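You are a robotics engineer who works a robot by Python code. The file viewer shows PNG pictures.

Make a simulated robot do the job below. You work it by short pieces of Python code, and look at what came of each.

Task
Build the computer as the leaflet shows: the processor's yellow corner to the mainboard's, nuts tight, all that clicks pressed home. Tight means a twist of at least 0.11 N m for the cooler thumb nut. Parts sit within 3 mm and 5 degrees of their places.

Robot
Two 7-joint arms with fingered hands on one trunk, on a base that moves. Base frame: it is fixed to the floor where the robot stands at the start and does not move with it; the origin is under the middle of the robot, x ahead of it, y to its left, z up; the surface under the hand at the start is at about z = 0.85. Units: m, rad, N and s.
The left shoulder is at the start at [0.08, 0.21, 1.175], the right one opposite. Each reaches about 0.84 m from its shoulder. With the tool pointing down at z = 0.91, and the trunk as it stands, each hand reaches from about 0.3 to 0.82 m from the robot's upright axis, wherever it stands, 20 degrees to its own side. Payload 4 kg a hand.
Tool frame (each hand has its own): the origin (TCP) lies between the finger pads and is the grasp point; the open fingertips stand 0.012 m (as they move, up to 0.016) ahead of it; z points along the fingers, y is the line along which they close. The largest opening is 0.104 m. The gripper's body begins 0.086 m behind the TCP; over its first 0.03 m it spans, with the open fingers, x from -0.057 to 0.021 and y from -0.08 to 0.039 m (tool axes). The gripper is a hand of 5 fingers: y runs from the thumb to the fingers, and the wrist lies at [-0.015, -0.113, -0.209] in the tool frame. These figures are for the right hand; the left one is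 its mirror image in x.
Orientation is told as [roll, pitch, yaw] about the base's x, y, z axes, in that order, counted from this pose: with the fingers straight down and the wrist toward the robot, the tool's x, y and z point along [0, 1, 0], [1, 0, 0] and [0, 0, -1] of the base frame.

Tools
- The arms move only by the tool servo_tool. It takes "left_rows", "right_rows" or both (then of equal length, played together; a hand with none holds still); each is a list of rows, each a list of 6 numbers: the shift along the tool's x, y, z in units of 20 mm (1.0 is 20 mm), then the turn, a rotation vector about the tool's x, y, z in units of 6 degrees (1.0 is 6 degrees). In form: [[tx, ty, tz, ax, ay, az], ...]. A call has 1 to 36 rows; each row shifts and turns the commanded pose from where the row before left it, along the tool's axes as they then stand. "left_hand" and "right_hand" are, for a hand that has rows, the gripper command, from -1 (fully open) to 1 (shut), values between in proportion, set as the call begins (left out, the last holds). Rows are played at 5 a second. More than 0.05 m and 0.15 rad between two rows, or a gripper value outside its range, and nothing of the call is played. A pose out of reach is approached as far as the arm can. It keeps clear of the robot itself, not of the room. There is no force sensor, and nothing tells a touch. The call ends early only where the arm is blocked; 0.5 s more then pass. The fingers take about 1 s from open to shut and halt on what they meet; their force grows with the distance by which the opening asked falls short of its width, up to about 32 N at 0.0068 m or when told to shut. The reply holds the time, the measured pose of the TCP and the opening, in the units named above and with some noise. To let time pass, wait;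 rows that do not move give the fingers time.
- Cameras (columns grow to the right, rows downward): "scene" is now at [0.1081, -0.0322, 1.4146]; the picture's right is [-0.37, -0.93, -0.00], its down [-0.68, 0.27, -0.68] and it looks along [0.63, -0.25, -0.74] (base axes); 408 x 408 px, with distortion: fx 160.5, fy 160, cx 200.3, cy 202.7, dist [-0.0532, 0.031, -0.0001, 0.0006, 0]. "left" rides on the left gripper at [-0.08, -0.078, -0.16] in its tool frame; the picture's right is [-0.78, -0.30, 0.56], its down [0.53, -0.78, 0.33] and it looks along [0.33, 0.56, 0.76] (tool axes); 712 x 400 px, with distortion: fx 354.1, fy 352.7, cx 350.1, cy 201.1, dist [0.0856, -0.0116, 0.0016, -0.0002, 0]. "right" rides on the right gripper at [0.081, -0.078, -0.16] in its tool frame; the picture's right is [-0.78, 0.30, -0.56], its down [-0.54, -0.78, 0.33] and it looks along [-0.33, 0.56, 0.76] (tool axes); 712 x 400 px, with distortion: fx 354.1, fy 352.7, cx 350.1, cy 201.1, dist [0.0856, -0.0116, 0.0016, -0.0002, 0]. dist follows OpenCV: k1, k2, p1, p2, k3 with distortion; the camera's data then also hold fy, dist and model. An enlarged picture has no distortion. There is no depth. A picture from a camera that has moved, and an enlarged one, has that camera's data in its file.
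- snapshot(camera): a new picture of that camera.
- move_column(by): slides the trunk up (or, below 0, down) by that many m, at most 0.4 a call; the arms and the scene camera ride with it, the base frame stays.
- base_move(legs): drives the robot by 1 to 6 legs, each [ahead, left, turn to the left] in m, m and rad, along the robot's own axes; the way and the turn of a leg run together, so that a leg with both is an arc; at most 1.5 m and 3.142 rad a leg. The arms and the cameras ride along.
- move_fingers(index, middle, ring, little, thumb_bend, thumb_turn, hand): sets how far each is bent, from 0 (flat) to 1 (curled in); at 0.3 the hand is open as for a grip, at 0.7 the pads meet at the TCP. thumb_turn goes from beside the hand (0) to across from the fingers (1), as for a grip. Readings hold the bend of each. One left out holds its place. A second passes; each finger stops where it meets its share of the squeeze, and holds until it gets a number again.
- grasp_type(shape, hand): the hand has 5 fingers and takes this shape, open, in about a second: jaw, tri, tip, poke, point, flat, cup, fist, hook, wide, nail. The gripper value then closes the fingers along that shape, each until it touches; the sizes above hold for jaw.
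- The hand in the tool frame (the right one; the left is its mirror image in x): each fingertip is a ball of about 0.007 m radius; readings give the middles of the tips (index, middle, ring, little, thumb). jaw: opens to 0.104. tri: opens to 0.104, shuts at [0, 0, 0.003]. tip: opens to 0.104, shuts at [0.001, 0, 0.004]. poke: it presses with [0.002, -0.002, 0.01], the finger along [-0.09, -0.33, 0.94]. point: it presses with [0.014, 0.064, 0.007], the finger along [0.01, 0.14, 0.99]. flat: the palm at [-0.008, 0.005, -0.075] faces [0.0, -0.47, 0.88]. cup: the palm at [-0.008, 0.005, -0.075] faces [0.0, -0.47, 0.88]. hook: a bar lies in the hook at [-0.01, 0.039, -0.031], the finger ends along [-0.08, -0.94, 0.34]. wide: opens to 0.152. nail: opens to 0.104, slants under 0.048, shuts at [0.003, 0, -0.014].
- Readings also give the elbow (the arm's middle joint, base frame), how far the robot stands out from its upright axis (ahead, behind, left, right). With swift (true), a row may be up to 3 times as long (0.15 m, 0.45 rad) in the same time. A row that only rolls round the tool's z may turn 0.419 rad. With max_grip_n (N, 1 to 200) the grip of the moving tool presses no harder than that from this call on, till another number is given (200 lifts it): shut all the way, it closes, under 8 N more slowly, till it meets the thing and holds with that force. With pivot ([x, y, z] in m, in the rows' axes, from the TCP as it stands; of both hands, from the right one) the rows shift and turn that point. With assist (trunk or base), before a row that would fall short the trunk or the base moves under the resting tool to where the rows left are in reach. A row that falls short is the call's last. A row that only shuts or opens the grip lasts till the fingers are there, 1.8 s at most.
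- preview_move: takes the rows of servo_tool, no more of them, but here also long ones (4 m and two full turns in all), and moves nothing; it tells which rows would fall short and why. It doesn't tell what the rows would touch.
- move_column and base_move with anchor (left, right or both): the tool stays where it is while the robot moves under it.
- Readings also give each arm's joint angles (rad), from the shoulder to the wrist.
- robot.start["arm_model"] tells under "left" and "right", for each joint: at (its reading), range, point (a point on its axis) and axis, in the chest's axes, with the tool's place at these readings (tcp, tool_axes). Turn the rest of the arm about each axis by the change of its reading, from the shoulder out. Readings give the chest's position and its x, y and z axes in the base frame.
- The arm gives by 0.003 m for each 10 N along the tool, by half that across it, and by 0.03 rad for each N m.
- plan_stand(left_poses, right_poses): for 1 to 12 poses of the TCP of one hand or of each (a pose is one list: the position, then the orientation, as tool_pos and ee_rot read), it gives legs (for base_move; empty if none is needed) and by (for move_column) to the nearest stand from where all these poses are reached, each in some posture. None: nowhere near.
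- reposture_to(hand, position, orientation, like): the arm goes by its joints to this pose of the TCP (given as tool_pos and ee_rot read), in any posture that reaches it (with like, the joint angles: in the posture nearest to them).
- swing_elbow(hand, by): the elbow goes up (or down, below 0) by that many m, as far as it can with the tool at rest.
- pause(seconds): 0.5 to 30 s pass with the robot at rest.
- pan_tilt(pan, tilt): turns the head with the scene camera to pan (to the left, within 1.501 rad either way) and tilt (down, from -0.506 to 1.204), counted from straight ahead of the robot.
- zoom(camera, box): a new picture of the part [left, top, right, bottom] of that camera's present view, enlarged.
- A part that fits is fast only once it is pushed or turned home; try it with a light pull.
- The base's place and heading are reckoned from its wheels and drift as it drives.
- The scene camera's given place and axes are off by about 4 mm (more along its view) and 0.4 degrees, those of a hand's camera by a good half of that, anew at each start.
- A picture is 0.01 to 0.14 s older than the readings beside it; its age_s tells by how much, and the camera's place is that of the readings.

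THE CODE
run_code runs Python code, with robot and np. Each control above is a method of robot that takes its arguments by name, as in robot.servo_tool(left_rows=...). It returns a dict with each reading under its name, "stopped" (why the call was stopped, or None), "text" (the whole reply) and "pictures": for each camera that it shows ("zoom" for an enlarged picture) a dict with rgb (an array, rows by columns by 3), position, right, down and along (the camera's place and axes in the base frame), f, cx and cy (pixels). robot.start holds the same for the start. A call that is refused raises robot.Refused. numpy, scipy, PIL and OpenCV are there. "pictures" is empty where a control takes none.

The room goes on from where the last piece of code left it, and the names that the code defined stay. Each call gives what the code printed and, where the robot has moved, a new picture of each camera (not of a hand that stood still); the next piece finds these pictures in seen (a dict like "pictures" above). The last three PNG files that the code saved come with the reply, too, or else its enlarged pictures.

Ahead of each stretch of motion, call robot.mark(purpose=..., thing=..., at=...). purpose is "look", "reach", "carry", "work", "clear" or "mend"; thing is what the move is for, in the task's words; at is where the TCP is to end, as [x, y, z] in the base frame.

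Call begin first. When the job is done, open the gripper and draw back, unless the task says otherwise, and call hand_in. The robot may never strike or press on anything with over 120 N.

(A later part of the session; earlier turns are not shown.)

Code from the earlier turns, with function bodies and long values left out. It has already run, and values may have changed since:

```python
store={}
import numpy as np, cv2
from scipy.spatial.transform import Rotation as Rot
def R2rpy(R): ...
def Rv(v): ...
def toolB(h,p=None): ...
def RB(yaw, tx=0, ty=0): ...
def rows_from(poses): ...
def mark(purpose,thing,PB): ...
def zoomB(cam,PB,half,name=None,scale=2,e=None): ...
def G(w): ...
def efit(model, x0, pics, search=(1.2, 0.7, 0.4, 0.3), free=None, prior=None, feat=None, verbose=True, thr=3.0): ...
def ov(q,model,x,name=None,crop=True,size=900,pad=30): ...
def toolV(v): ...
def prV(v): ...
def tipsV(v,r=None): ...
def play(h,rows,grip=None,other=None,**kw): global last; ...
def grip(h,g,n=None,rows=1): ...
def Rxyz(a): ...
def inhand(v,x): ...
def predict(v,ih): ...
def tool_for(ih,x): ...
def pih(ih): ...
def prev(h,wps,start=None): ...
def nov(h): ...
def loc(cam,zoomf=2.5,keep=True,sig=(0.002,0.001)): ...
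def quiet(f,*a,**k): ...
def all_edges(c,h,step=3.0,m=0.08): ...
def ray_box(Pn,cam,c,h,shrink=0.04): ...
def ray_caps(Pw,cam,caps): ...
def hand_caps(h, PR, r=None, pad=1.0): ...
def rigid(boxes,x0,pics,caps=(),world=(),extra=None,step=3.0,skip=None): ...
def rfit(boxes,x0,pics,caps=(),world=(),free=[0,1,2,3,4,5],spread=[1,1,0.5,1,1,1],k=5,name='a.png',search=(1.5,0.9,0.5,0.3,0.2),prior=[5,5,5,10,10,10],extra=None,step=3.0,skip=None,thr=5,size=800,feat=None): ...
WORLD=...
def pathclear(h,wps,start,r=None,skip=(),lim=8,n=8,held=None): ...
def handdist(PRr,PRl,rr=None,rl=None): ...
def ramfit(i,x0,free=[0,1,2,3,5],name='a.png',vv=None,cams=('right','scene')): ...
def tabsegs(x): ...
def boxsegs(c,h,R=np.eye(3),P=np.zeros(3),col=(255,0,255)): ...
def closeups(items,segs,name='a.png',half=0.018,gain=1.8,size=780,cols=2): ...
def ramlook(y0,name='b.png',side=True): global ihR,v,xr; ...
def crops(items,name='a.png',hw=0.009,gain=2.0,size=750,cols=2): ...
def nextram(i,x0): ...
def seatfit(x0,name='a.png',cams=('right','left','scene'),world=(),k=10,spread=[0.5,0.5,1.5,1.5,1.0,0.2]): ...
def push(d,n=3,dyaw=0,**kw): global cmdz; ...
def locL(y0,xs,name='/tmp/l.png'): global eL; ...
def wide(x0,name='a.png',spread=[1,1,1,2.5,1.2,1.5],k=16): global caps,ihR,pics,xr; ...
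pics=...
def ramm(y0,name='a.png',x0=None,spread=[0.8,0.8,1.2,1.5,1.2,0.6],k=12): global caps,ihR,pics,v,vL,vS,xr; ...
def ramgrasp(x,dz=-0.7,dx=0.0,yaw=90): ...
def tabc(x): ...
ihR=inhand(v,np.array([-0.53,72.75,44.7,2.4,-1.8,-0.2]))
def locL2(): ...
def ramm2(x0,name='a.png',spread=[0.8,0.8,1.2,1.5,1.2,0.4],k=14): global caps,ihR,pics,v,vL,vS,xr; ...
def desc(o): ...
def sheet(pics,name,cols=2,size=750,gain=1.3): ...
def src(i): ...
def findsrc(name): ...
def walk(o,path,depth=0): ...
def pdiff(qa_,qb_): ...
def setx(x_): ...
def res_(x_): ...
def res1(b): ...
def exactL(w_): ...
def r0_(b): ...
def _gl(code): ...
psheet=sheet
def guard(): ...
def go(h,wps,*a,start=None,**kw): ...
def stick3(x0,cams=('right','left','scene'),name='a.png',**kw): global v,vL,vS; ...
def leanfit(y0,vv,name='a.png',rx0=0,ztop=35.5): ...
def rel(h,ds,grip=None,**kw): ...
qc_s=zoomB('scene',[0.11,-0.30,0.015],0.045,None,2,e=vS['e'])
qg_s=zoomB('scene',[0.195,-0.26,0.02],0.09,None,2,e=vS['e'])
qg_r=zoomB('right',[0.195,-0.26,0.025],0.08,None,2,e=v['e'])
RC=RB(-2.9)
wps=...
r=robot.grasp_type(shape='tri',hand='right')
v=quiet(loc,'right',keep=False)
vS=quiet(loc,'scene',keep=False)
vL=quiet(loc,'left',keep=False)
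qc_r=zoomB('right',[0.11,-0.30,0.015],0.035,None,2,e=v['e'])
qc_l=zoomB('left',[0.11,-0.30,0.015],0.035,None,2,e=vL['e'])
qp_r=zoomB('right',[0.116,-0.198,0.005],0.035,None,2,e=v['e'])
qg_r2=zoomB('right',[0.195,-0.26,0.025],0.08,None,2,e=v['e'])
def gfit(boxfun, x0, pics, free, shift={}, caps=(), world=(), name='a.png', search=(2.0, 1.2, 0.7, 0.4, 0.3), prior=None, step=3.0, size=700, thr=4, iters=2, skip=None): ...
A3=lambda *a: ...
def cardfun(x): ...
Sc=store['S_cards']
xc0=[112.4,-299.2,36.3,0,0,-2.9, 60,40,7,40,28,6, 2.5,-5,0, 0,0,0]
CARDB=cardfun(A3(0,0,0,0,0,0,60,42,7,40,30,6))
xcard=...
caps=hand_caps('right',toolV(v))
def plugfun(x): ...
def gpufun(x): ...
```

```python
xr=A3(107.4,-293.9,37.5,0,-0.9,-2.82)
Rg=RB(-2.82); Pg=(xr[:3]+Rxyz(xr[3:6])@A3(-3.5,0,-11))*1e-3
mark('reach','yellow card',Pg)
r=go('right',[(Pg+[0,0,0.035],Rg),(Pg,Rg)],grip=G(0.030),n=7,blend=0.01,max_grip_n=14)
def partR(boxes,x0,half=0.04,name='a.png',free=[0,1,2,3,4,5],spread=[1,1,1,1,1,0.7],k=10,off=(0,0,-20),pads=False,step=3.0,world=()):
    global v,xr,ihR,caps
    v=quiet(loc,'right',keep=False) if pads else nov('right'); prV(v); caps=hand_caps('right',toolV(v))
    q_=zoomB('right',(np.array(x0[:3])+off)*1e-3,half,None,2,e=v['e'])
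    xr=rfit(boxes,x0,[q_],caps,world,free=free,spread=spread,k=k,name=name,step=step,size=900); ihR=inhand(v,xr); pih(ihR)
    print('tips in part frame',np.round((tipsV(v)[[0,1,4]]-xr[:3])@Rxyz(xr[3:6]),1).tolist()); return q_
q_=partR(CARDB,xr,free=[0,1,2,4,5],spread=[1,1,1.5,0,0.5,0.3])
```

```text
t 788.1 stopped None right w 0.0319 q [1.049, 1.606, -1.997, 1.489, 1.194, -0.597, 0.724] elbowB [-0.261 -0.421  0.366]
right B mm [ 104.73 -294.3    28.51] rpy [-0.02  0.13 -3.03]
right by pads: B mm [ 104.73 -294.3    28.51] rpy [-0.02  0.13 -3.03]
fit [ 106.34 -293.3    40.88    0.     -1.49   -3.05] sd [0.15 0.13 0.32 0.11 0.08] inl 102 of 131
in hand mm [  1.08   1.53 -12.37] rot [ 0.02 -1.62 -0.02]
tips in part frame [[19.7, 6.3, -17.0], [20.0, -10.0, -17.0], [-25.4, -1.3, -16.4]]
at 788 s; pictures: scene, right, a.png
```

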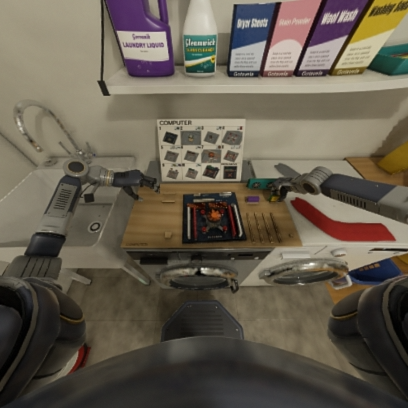

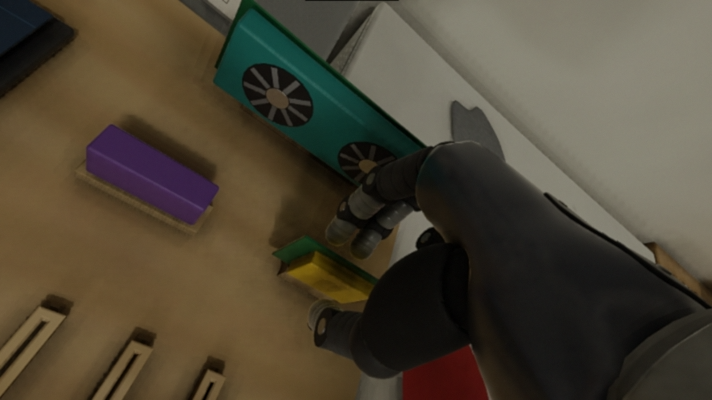

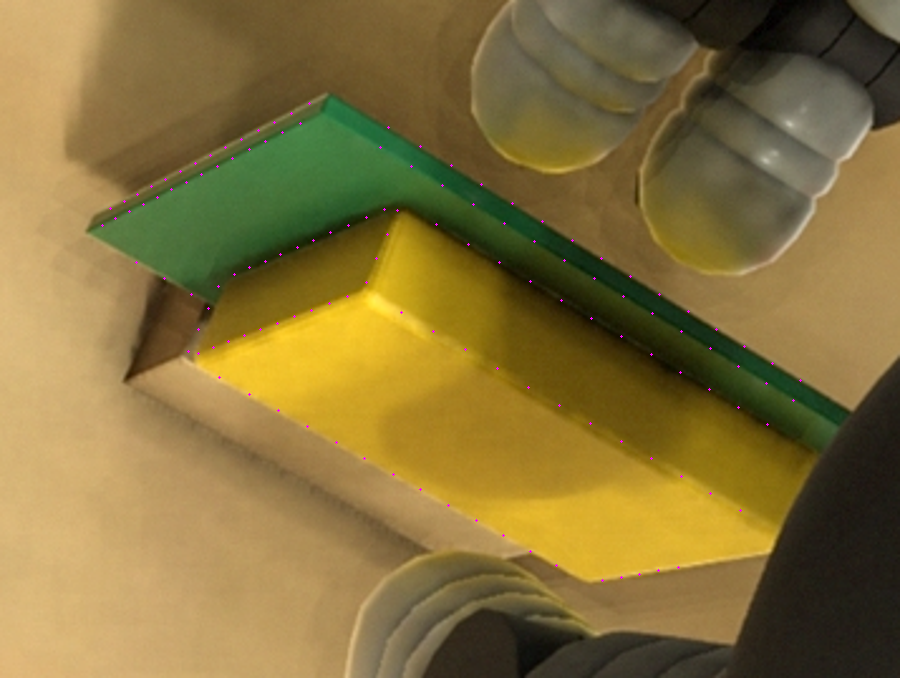

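```python
store['card_r2']=q_
r=grip('right',1,14)
q_=partR(CARDB,xr,free=[0,1,2,4,5],spread=[1,1,1.5,0,1.5,1],name='b.png')
mark('carry','yellow card',toolB('right')[0]+[0,0,0.04])
r=rel('right',[(0,0,4),(0,0,8),(0,0,12),(0,0,16)])
q_=partR(CARDB,predict(nov('right'),ihR),spread=[1,1,1.5,1,1.5,1],off=(0,0,-25),half=0.04)
vS=quiet(loc,'scene',keep=False); vL=quiet(loc,'left',keep=False)
qs_=zoomB('scene',(xr[:3]+[4,-6,-28])*1e-3,0.04,None,2,e=vS['e']); ql_=zoomB('left',(xr[:3]+[4,-6,-28])*1e-3,0.04,None,2,e=vL['e'])
store['card_air']=[q_,qs_,ql_]; psheet([q_,qs_,ql_],'c.png')
```

```text
t 789.8 stopped None right w 0.0079 q [1.049, 1.606, -1.997, 1.489, 1.192, -0.597, 0.724] elbowB [-0.261 -0.421  0.366]
right B mm [ 106.55 -296.03   26.44] rpy [-0.02  0.12 -3.06]
   tips [0.0094, 0.0081, 0.0044] [-0.009, 0.0083, 0.0024] [-0.0001, -0.0116, 0.0017]
right by pads: B mm [ 106.55 -296.03   26.44] rpy [-0.02  0.12 -3.06]
fit [ 107.18 -294.96   38.87    0.     -2.03   -3.15] sd [0.22 0.17 0.45 0.11 0.11] inl 89 of 114
in hand mm [  1.09   0.55 -12.44] rot [ 0.02 -2.14 -0.1 ]
tips in part frame [[6.9, 8.3, -17.1], [7.2, -10.1, -15.1], [-12.7, -1.2, -13.7]]
t 791.1 stopped None right w 0.0068 q [1.072, 1.691, -1.944, 1.527, 1.304, -0.642, 0.67] elbowB [-0.268 -0.423  0.387]
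right B mm [ 104.06 -296.97   66.88] rpy [-0.05  0.19 -3.07]
right by pads: B mm [ 104.06 -296.97   66.88] rpy [-0.05  0.19 -3.07]
fit [ 104.34 -295.95   80.87    0.98    0.29   -5.98] sd [0.3  0.24 0.62 0.15 0.16 0.15] inl 95 of 113
in hand mm [  1.03   0.17 -13.99] rot [ 1.04  0.11 -2.91]
tips in part frame [[6.8, 7.7, -16.6], [7.5, -9.6, -17.5], [-12.3, -0.9, -16.6]]
at 791 s; pictures: scene, right, b.png, a.png, c.png
```

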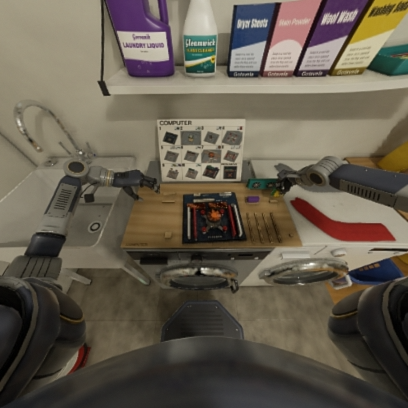

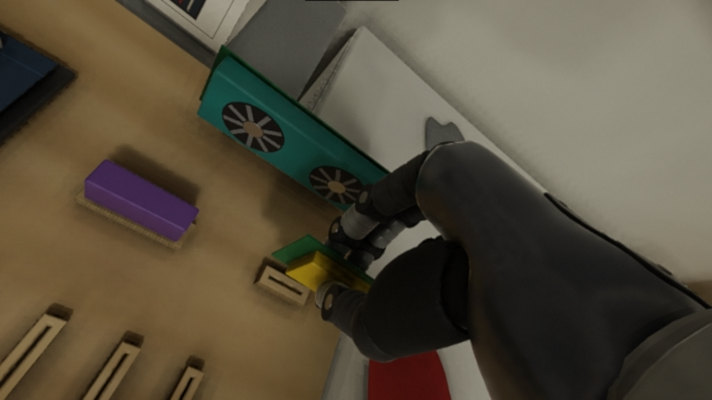

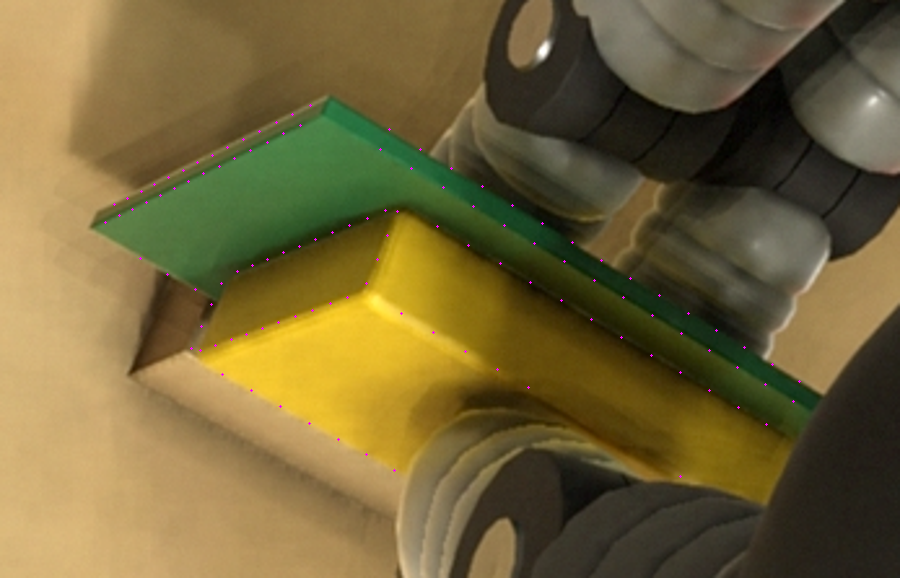

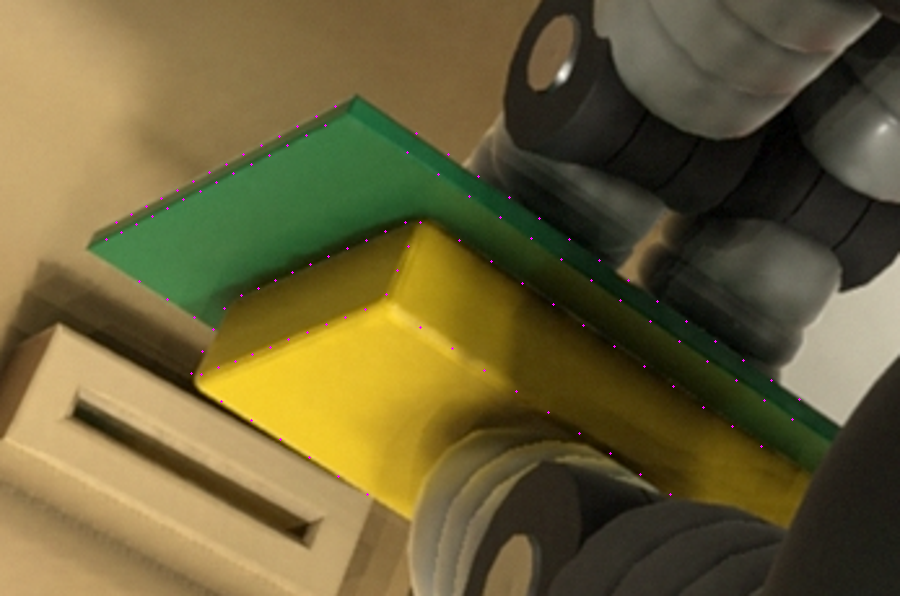

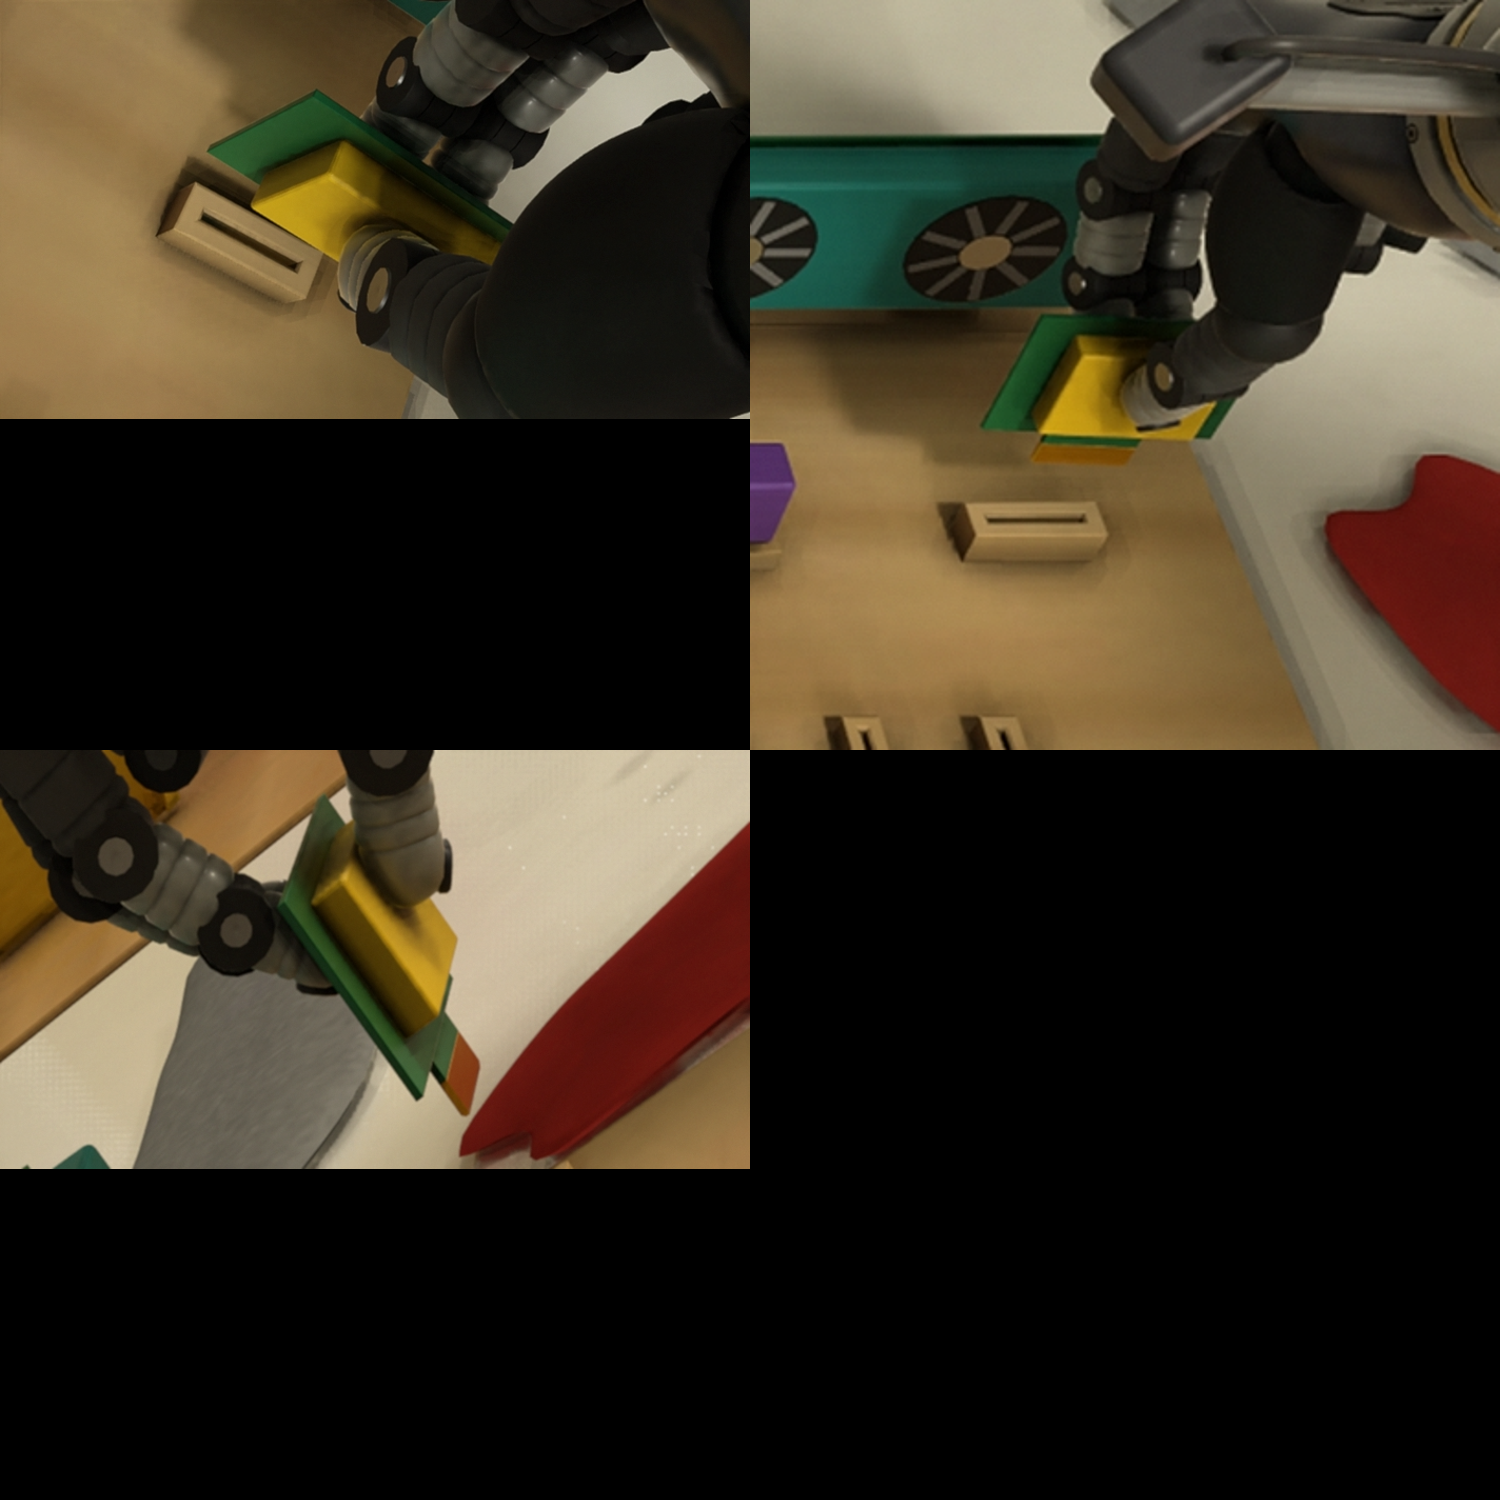

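```python
def cardfun2(x):
    L_,H_,bt,bl,bh,bz,tl,th,pt=x[6:15]
    return [(A3(0,0,-H_/2),A3(pt/2,L_/2,H_/2)),(A3(-pt/2-bt/2,0,-bz-bh/2),A3(bt/2,bl/2,bh/2)),(A3(0,0,-H_-th/2),A3(pt/2,tl/2,th/2))]
capsT=hand_caps('right',(toolV(v)[0]+A3(4.8,-6.3,-3)*1e-3,toolV(v)[1]))
best_=None
for dz_ in (-1.5,0,1.5,3):
    x_=quiet(gfit,cardfun2,np.r_[xr[:3]+[4.8,-6.3,-3.5],xr[3:6],60,42,7,39,30,6,25,10,1.6,4.8,-6.3,-3.5,0,0,dz_],[qs_,q_,ql_],list(range(14))+[15,16,17,18,20],shift={1:15,2:18},caps=capsT,prior=[3]*3+[2]*3+[1,1,1,1,1,1,2,2,1]+[3,3,3]+[1,1,2],name=None,step=2.5)
    print(efit.inl,np.round(x_,2))
    if best_ is None or efit.inl>best_[0]: best_=(efit.inl,x_)
xcard2=gfit(cardfun2,best_[1],[qs_,q_,ql_],list(range(15))+[15,16,17,18,20],shift={1:15,2:18},caps=capsT,prior=[3]*3+[2]*3+[1,1,1,1,1,1,2,2,1]+[3,3,3]+[1,1,2],search=(0.7,0.5,0.3),step=2.5)
```

```text
395 [ 109.66 -300.32   76.82    1.26    0.53   -5.47   59.38   43.3     7.18   38.82   29.67    6.42   24.58    4.37    1.6     4.16   -3.97   -1.91    1.64
    0.     -1.46]
414 [ 110.41 -300.48   75.96    1.15    0.46   -5.67   58.66   43.33    7.03   37.76   29.89    6.39   24.39   12.21    1.6     3.32   -3.3     0.35    2.38
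    0.     -2.3 ]
414 [ 108.71 -299.46   77.03    1.24    0.49   -5.52   59.06   42.32    7.09   38.62   29.79    5.42   24.65   12.16    1.6     2.99   -3.11   -1.3     0.87
    0.     -0.48]
377 [ 107.47 -298.63   79.31    1.25    0.47   -5.47   59.28   42.3     7.13   38.76   29.54    6.67   24.65   12.17    1.6     1.93   -2.31    0.61   -0.22
    0.      1.64]
fit [ 111.16 -301.07   75.13    1.16    0.48   -5.64   58.72   43.35    7.02   37.79   29.94    6.37   24.39   12.22    1.62    3.91   -3.75   -0.17    3.
    0.     -3.01] sd [0.82 0.67 0.93 0.08 0.07 0.08 0.29 0.08 0.04 0.27 0.07 0.05 0.23 0.07 0.03 0.74 0.56 0.83 0.69 0.8 ] n 451 inl 420
at 791 s; pictures: a.png
```

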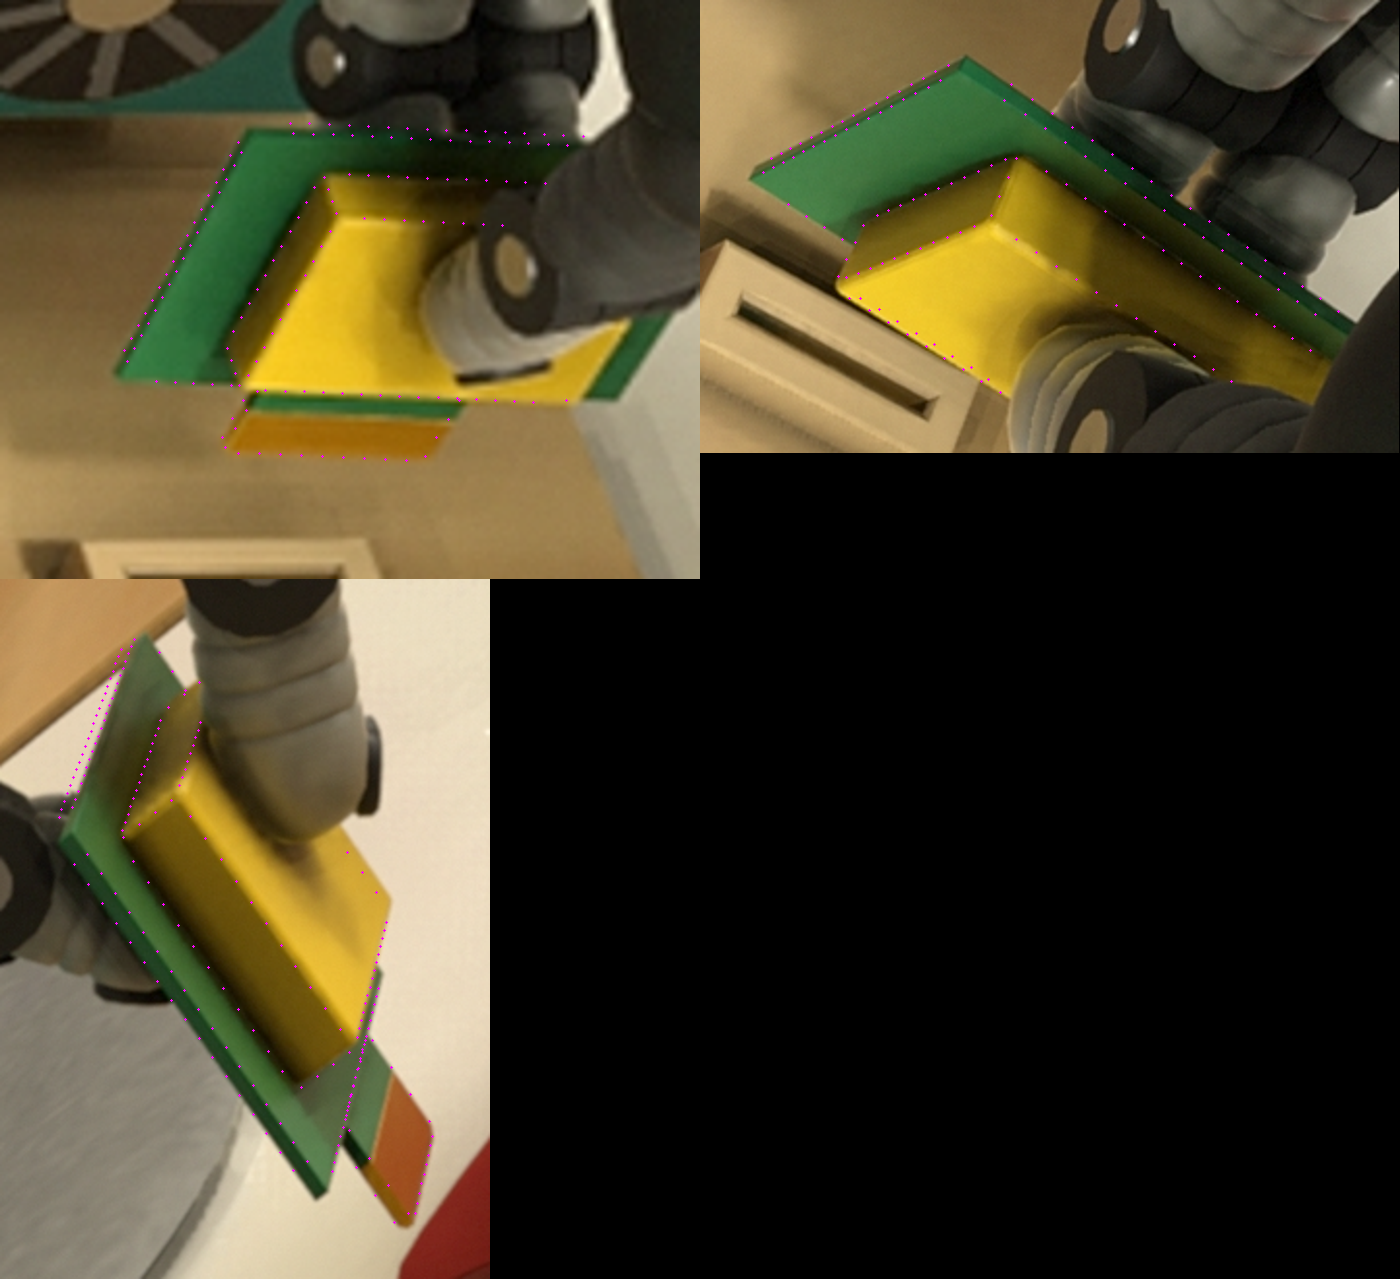

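```python
CARDB=cardfun2(A3(0,0,0,0,0,0,60,42,7,39.2,29.8,5.6,24.8,12.2,1.6)); CH=54.2
q_=partR(CARDB,xr,spread=[0.5,0.5,1,0.5,0.5,0.5],off=(0,0,-25),half=0.04,name='b.png')
for k_ in ('card','cardblk'): WORLD.pop(k_,None)
WORLD['leaflet']=(A3(300,60,40),A3(15,170,56),0.0)
Pt_,Rt_=tool_for(ihR,A3(159.8,59.8,18+CH,0,0,0)); print(Pt_*1e3,R2rpy(Rt_))
off_=A3(3.3,-4.5,-1.0)*1e-3   # true minus readings at the start
P_,R_=toolB('right'); st_=(P_+off_,R_)
wps=[(A3(0.112,-0.24,0.088),RB(-2)),(A3(0.135,-0.10,0.088),RB(1)),(Pt_+[0,-0.005,0.025],Rt_),(Pt_,Rt_)]
pathclear('right',wps,st_,lim=25,held=(ihR,CARDB)); print(prev('right',wps,st_)); print(handdist((Pt_,Rt_),toolV(vL)))
```

```text
right by pads: B mm [ 104.06 -296.97   66.88] rpy [-0.05  0.19 -3.07]
fit [ 106.66 -297.47   76.32    1.5     0.92   -5.35] sd [0.23 0.18 0.48 0.11 0.09 0.11] inl 110 of 120
in hand mm [-0.37  2.6  -9.45] rot [ 1.55  0.74 -2.28]
tips in part frame [[4.5, 8.9, -12.1], [5.1, -8.4, -12.9], [-14.7, 0.5, -12.3]]
[157.3131  59.8051  62.7148] [-0.0276 -0.0118  0.0401]
    (np.float64(23.5), 'held:plug', [122.0, -180.0, 88.0])
    (np.float64(7.0), 'held:slot2', [157.0, 60.0, 63.0])
    (np.float64(18.0), 'held:board', [157.0, 60.0, 63.0])
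every row is in reach
(np.float64(71.0), 20, 5)
at 791 s; pictures: scene, b.png
```

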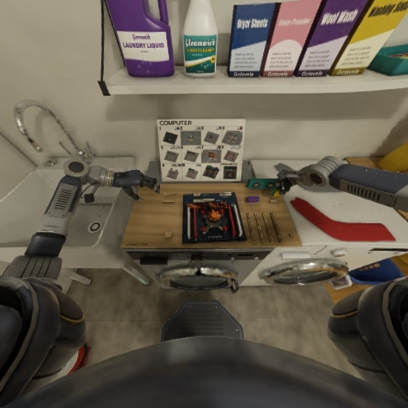

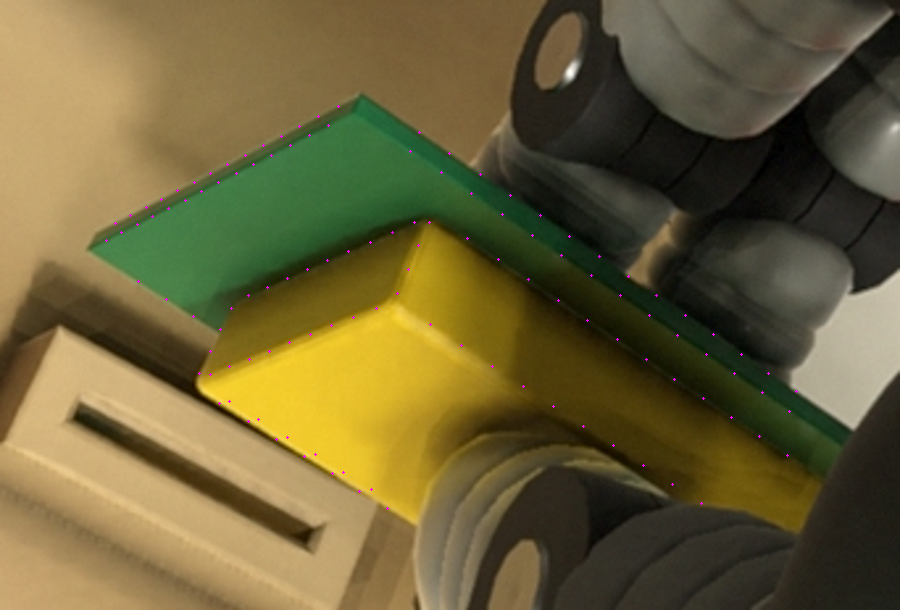

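```python
mark('carry','yellow card',Pt_)
r=go('right',wps,start=st_,blend=0.02)
def part3(boxes,x0,off=(0,0,-28),half=0.04,name='a.png',spread=[0.8,0.8,1.2,1,1,0.7],k=10,cams=('right','scene','left'),step=2.5,skipw=(),size=650,free=[0,1,2,3,4,5]):
    global v,vS,vL,xr,ihR,caps,pics
    guard(); v=quiet(loc,'right',keep=False); prV(v); vS=quiet(loc,'scene',keep=False); vL=quiet(loc,'left',keep=False); VV={'right':v,'scene':vS,'left':vL}
    if x0 is None: x0=predict(v,ihR)
    x0=np.array(x0,float); print('pads',v['n'],vS['n'],vL['n'])
    pics=[zoomB(c_,(x0[:3]+off)*1e-3,half,None,2,e=VV[c_]['e']) for c_ in cams]
    caps=hand_caps('right',toolV(v))+hand_caps('left',toolV(vL))
    wl_=[(b[0],b[1]*([0.85,0.85,1] if len(b)>3 else 1)) for k_,b in WORLD.items() if k_ not in('board','leaflet')+tuple(skipw) and (abs(b[2])<10)]
    xr=rfit(boxes,x0,pics,caps,wl_,spread=spread,k=k,name=name,step=step,size=size,free=free); ihR=inhand(v,xr); pih(ihR)
    c_,h_=boxes[-1]; tb=lambda s_:xr[:3]+Rxyz(xr[3:6])@(c_+A3(0,s_*h_[1],-h_[2]))
    print('tab -y',np.round(tb(-1),2),'mid',np.round(tb(0),2),'+y',np.round(tb(1),2)); return tb(0)
tb=part3(CARDB,None,spread=[1.2,1.2,2,1,1,0.7],k=14)
psheet(pics,'b.png')
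```

```text
t 794.5 stopped None right w 0.0066 q [0.101, 1.595, -1.888, 1.241, 1.021, -1.03, 1.307] elbowB [-0.084 -0.214  0.363]
right B mm [157.09  64.98  65.14] rpy [-1.5  -0.94  2.  ]
right by pads: B mm [158.7   62.72  64.08] rpy [-1.47 -1.01  2.04]
pads 11 32 5
fit [160.08  63.3   75.25   0.37  -0.58   1.1 ] sd [0.04 0.04 0.05 0.1  0.04 0.09] inl 287 of 372
in hand mm [  0.24   1.59 -11.15] rot [ 1.83  0.45 -0.92]
tab -y [160.86  51.26  20.97] mid [160.62  63.66  21.06] +y [160.38  76.06  21.14]
at 794 s; pictures: scene, right, a.png, b.png
```

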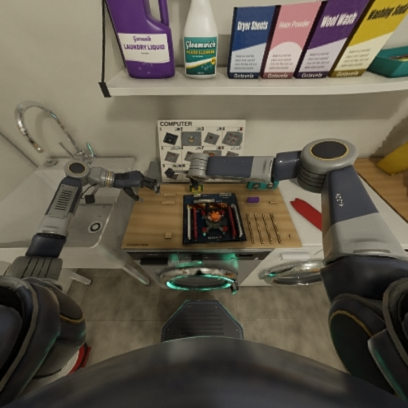

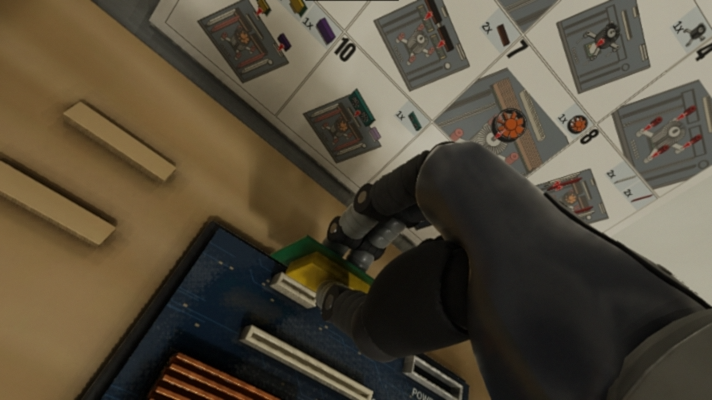

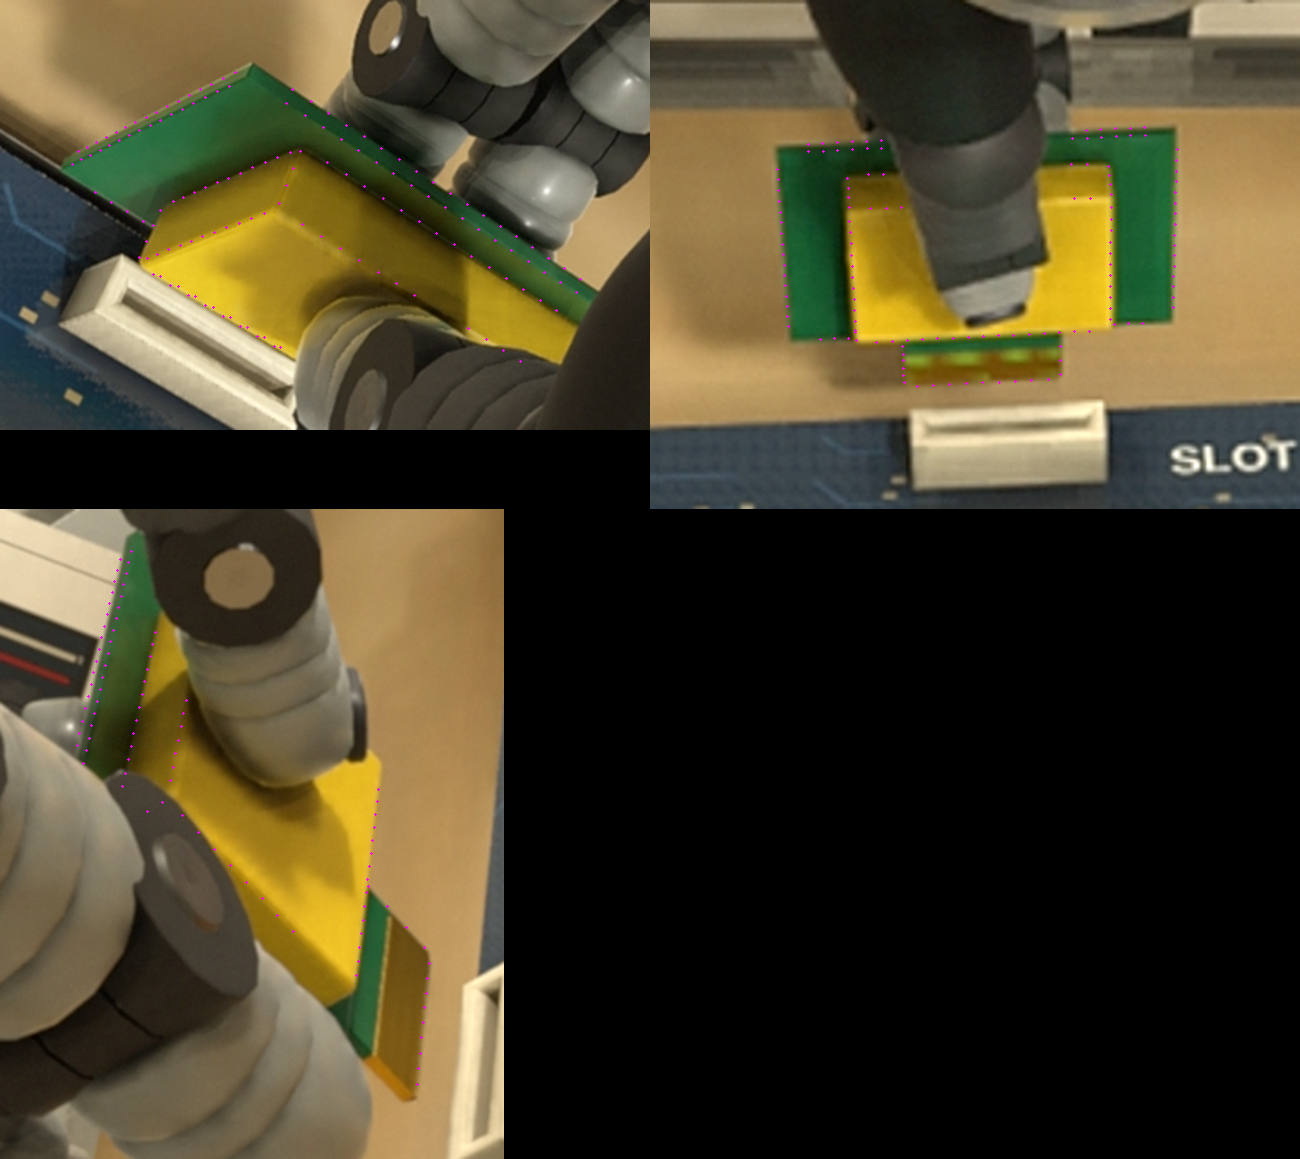

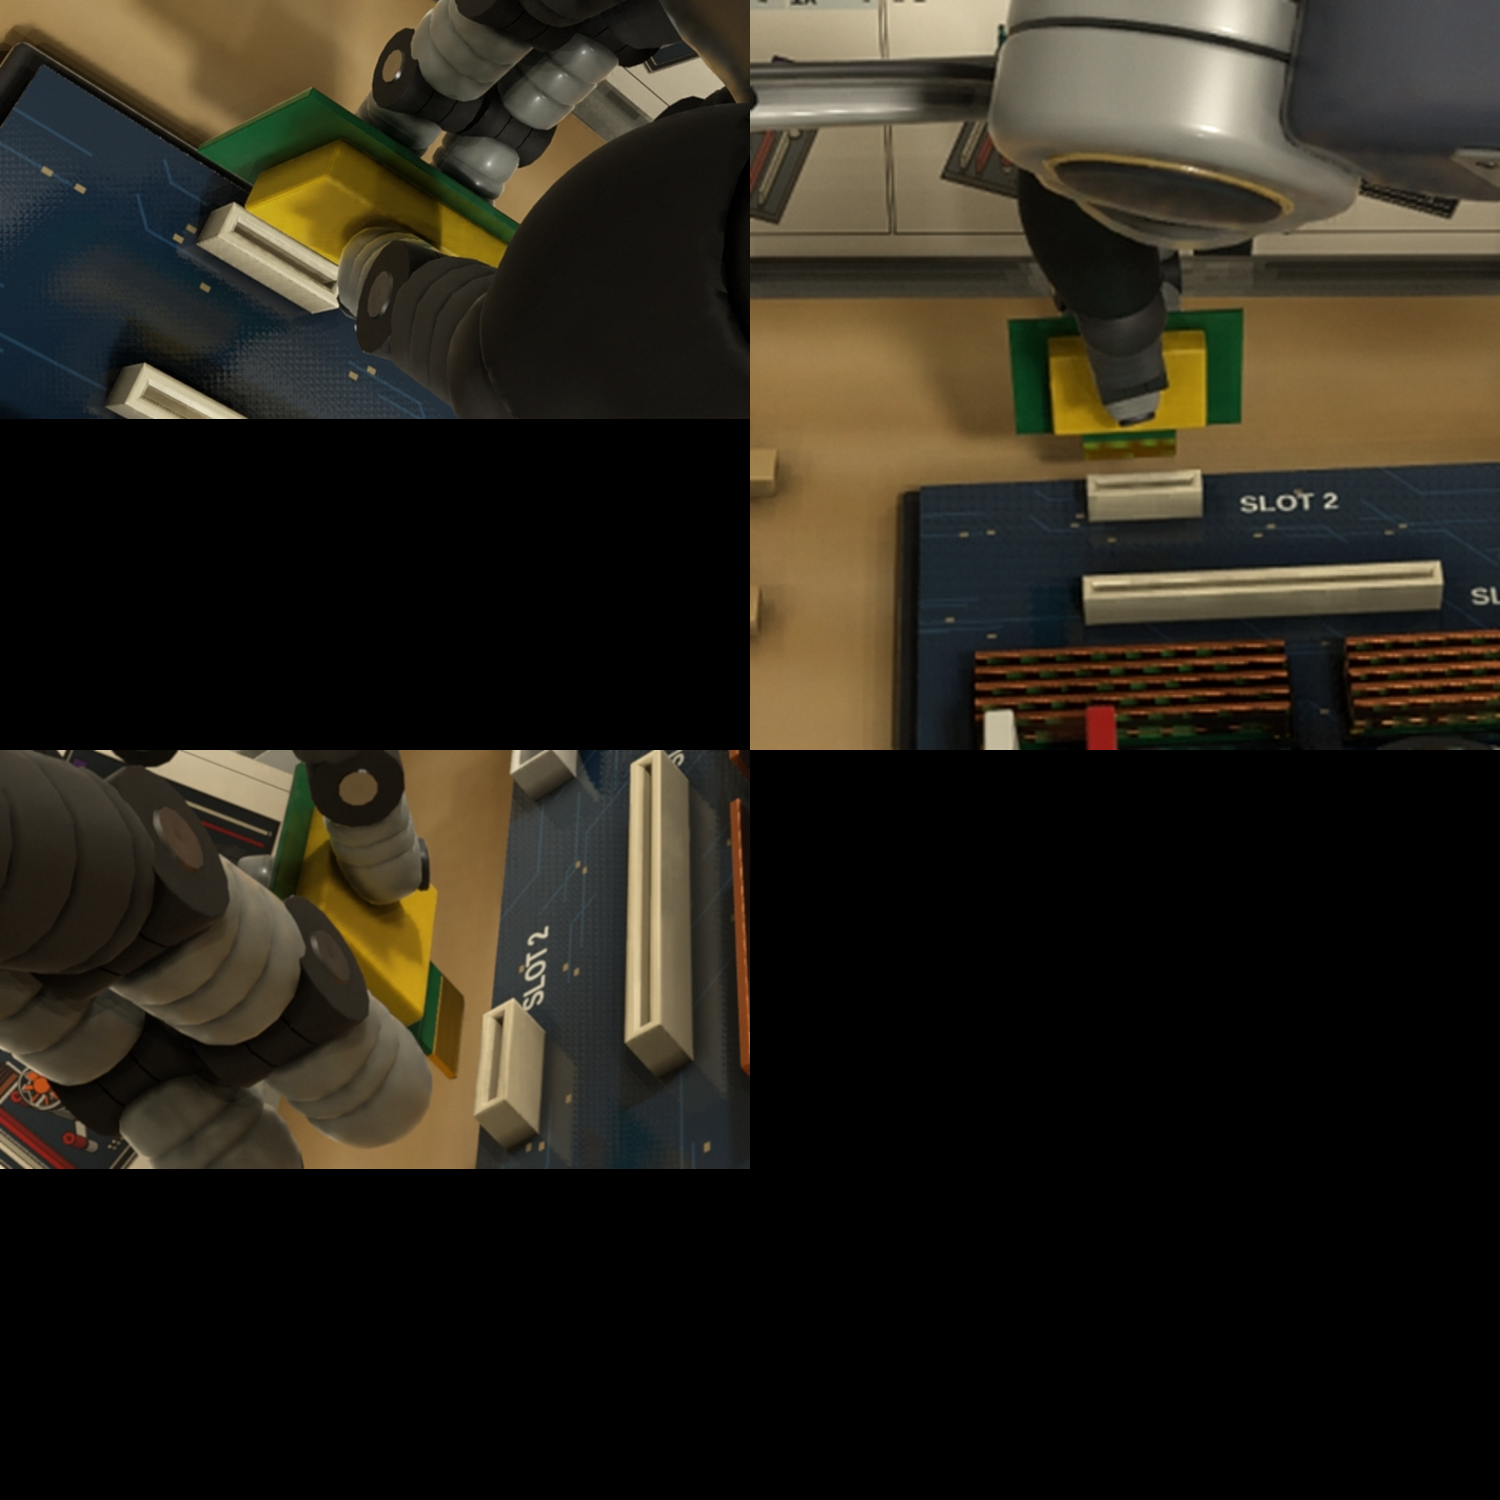

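```python
def corr_move(dP,drot,about,n=3,h='right',zfirst=None,**kw):
    # shift the point 'about' (mm, B) by dP and turn about it by drot (deg, B axes)
    guard(); P_,R_=toolV(v); Rr=Rxyz(drot); a_=np.array(about)*1e-3
    P1=a_+Rr@(P_-a_)+np.array(dP)*1e-3; R1=Rr@R_
    W_=[(P_,R_)]
    for i_ in range(1,n+1):
        f_=i_/n; fl=min(1,f_*n/max(n-1,1)) if zfirst is None else f_
        Pi=P_+(P1-P_)*A3(fl,fl,f_); W_.append((Pi,Rv(Rot.from_matrix(Rr).as_rotvec()*fl)@R_))
    return play(h,rows_from(W_),None,**kw)
SOCK={'slot1':((123.9,29.9,5.5),(3.94,47.65,5.5)),'slot2':((159.8,59.8,5.45),(3.9,15.63,5.45)),'power':((157.8,-75.1,4.9),(6.1,27.15,4.9))}
def regpic(q_,names,occl=(),verbose=True):
    bx=[(np.array(SOCK[n_][0],float),np.array(SOCK[n_][1],float)) for n_ in names]
    mod=rigid(bx,np.zeros(6),[q_],caps,occl,step=2.0)
    if not mod(np.zeros(6),q_): return q_
    d_=bx[0][0]-q_['position']*1e3; d_/=np.linalg.norm(d_); e1=np.cross(d_,[0,0,1.]); e1/=np.linalg.norm(e1); e2=np.cross(d_,e1)
    m2=lambda x_,qq: mod(np.r_[x_[0]*e1+x_[1]*e2,0,0,0],qq)
    best_=None
    for x0_ in ([0,0],[0.6,0],[-0.6,0],[0,0.6],[0,-0.6]):
        x_=efit(m2,x0_,[q_],search=(0.8,0.5,0.3),prior=[2,2],verbose=False,thr=5)
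        if best_ is None or efit.inl>best_[0]: best_=(efit.inl,x_)
    x_=best_[1]; q2=dict(q_); q2['position']=q_['position']-(x_[0]*e1+x_[1]*e2)*1e-3
    if verbose: print('  reg',q_['cam'],np.round(x_,2),'inl',best_[0],'of',sum(len(l) for l in m2(x_,q_)))
    return q2
def aabb(boxes,x_): return [(x_[:3]+Rxyz(x_[3:6])@c_,h_+0.6) for c_,h_ in boxes]
def part4(boxes,names,x0=None,name='a.png',size=650,**kw):
    global xr,ihR,pics
    quiet(part3,boxes,x0,name=None,**kw); prV(v); print('pads',v['n'],vS['n'],vL['n'],'first',np.round(xr,2))
    pics=[regpic(q_,names,aabb(boxes,xr)) for q_ in pics]
    wl_=[(b[0],b[1]*([0.85,0.85,1] if len(b)>3 else 1)) for k_,b in WORLD.items() if k_ not in('board','leaflet')+tuple(kw.get('skipw',())) and (abs(b[2])<10)]
    xr=rfit(boxes,xr,pics,caps,wl_,spread=[0.4,0.4,0.5,0.5,0.5,0.4],k=8,name=name,step=kw.get('step',2.5),size=size); ihR=inhand(v,xr); pih(ihR)
    c_,h_=boxes[-1]; tb_=lambda s_:xr[:3]+Rxyz(xr[3:6])@(c_+A3(0,s_*h_[1],-h_[2]))
    print('tab -y',np.round(tb_(-1),2),'mid',np.round(tb_(0),2),'+y',np.round(tb_(1),2)); return tb_(0)
tb=part4(CARDB,['slot2'],xr,name=None)
mark('carry','yellow card',toolV(v)[0]+(A3(159.8,59.8,12.6)-tb)*1e-3)
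r=corr_move(A3(159.8,59.8,12.6)-tb,-xr[3:6],tb,n=3)
tb=part4(CARDB,['slot2'])
crops([('scene',vS,tb),('left',vL,tb)],'b.png',0.02,1.3)
```

```text
right by pads: B mm [158.71  62.72  64.08] rpy [-1.48 -1.    2.04]
pads 11 32 7 first [160.14  63.26  75.15   0.44  -0.57   1.16]
  reg right [-0.02 -0.02] inl 54 of 53
  reg scene [-0.11  0.07] inl 69 of 67
  reg left [0.02 0.15] inl 55 of 72
fit [159.99  63.29  75.4    0.39  -0.65   1.09] sd [0.04 0.04 0.05 0.09 0.04 0.09] inl 322 of 403
in hand mm [  0.24   1.5  -11.31] rot [ 1.84  0.38 -0.94]
tab -y [160.83  51.27  21.12] mid [160.59  63.67  21.2 ] +y [160.35  76.06  21.29]
t 795.6 stopped None right w 0.0066 q [0.091, 1.578, -1.894, 1.218, 1.019, -1.04, 1.309] elbowB [-0.083 -0.21   0.359]
right B mm [156.74  61.5   55.22] rpy [-2.13 -0.25  1.04]
right by pads: B mm [158.98  59.63  55.34] rpy [-2.03 -0.18  1.02]
pads 11 32 5 first [160.67  60.19  66.25  -0.14   0.26   0.3 ]
  reg right [-0.04 -0.01] inl 45 of 50
  reg scene [ 0.04 -0.27] inl 53 of 52
  reg left [-0.07 -0.14] inl 53 of 57
fit [160.69  60.13  66.05  -0.04   0.36   0.32] sd [0.04 0.04 0.05 0.08 0.05 0.08] inl 280 of 386
in hand mm [  0.09   1.76 -10.71] rot [ 1.99  0.57 -0.69]
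tab -y [160.42  47.7   11.86] mid [160.35  60.1   11.85] +y [160.28  72.49  11.84]
at 796 s; pictures: scene, right, a.png, b.png
```

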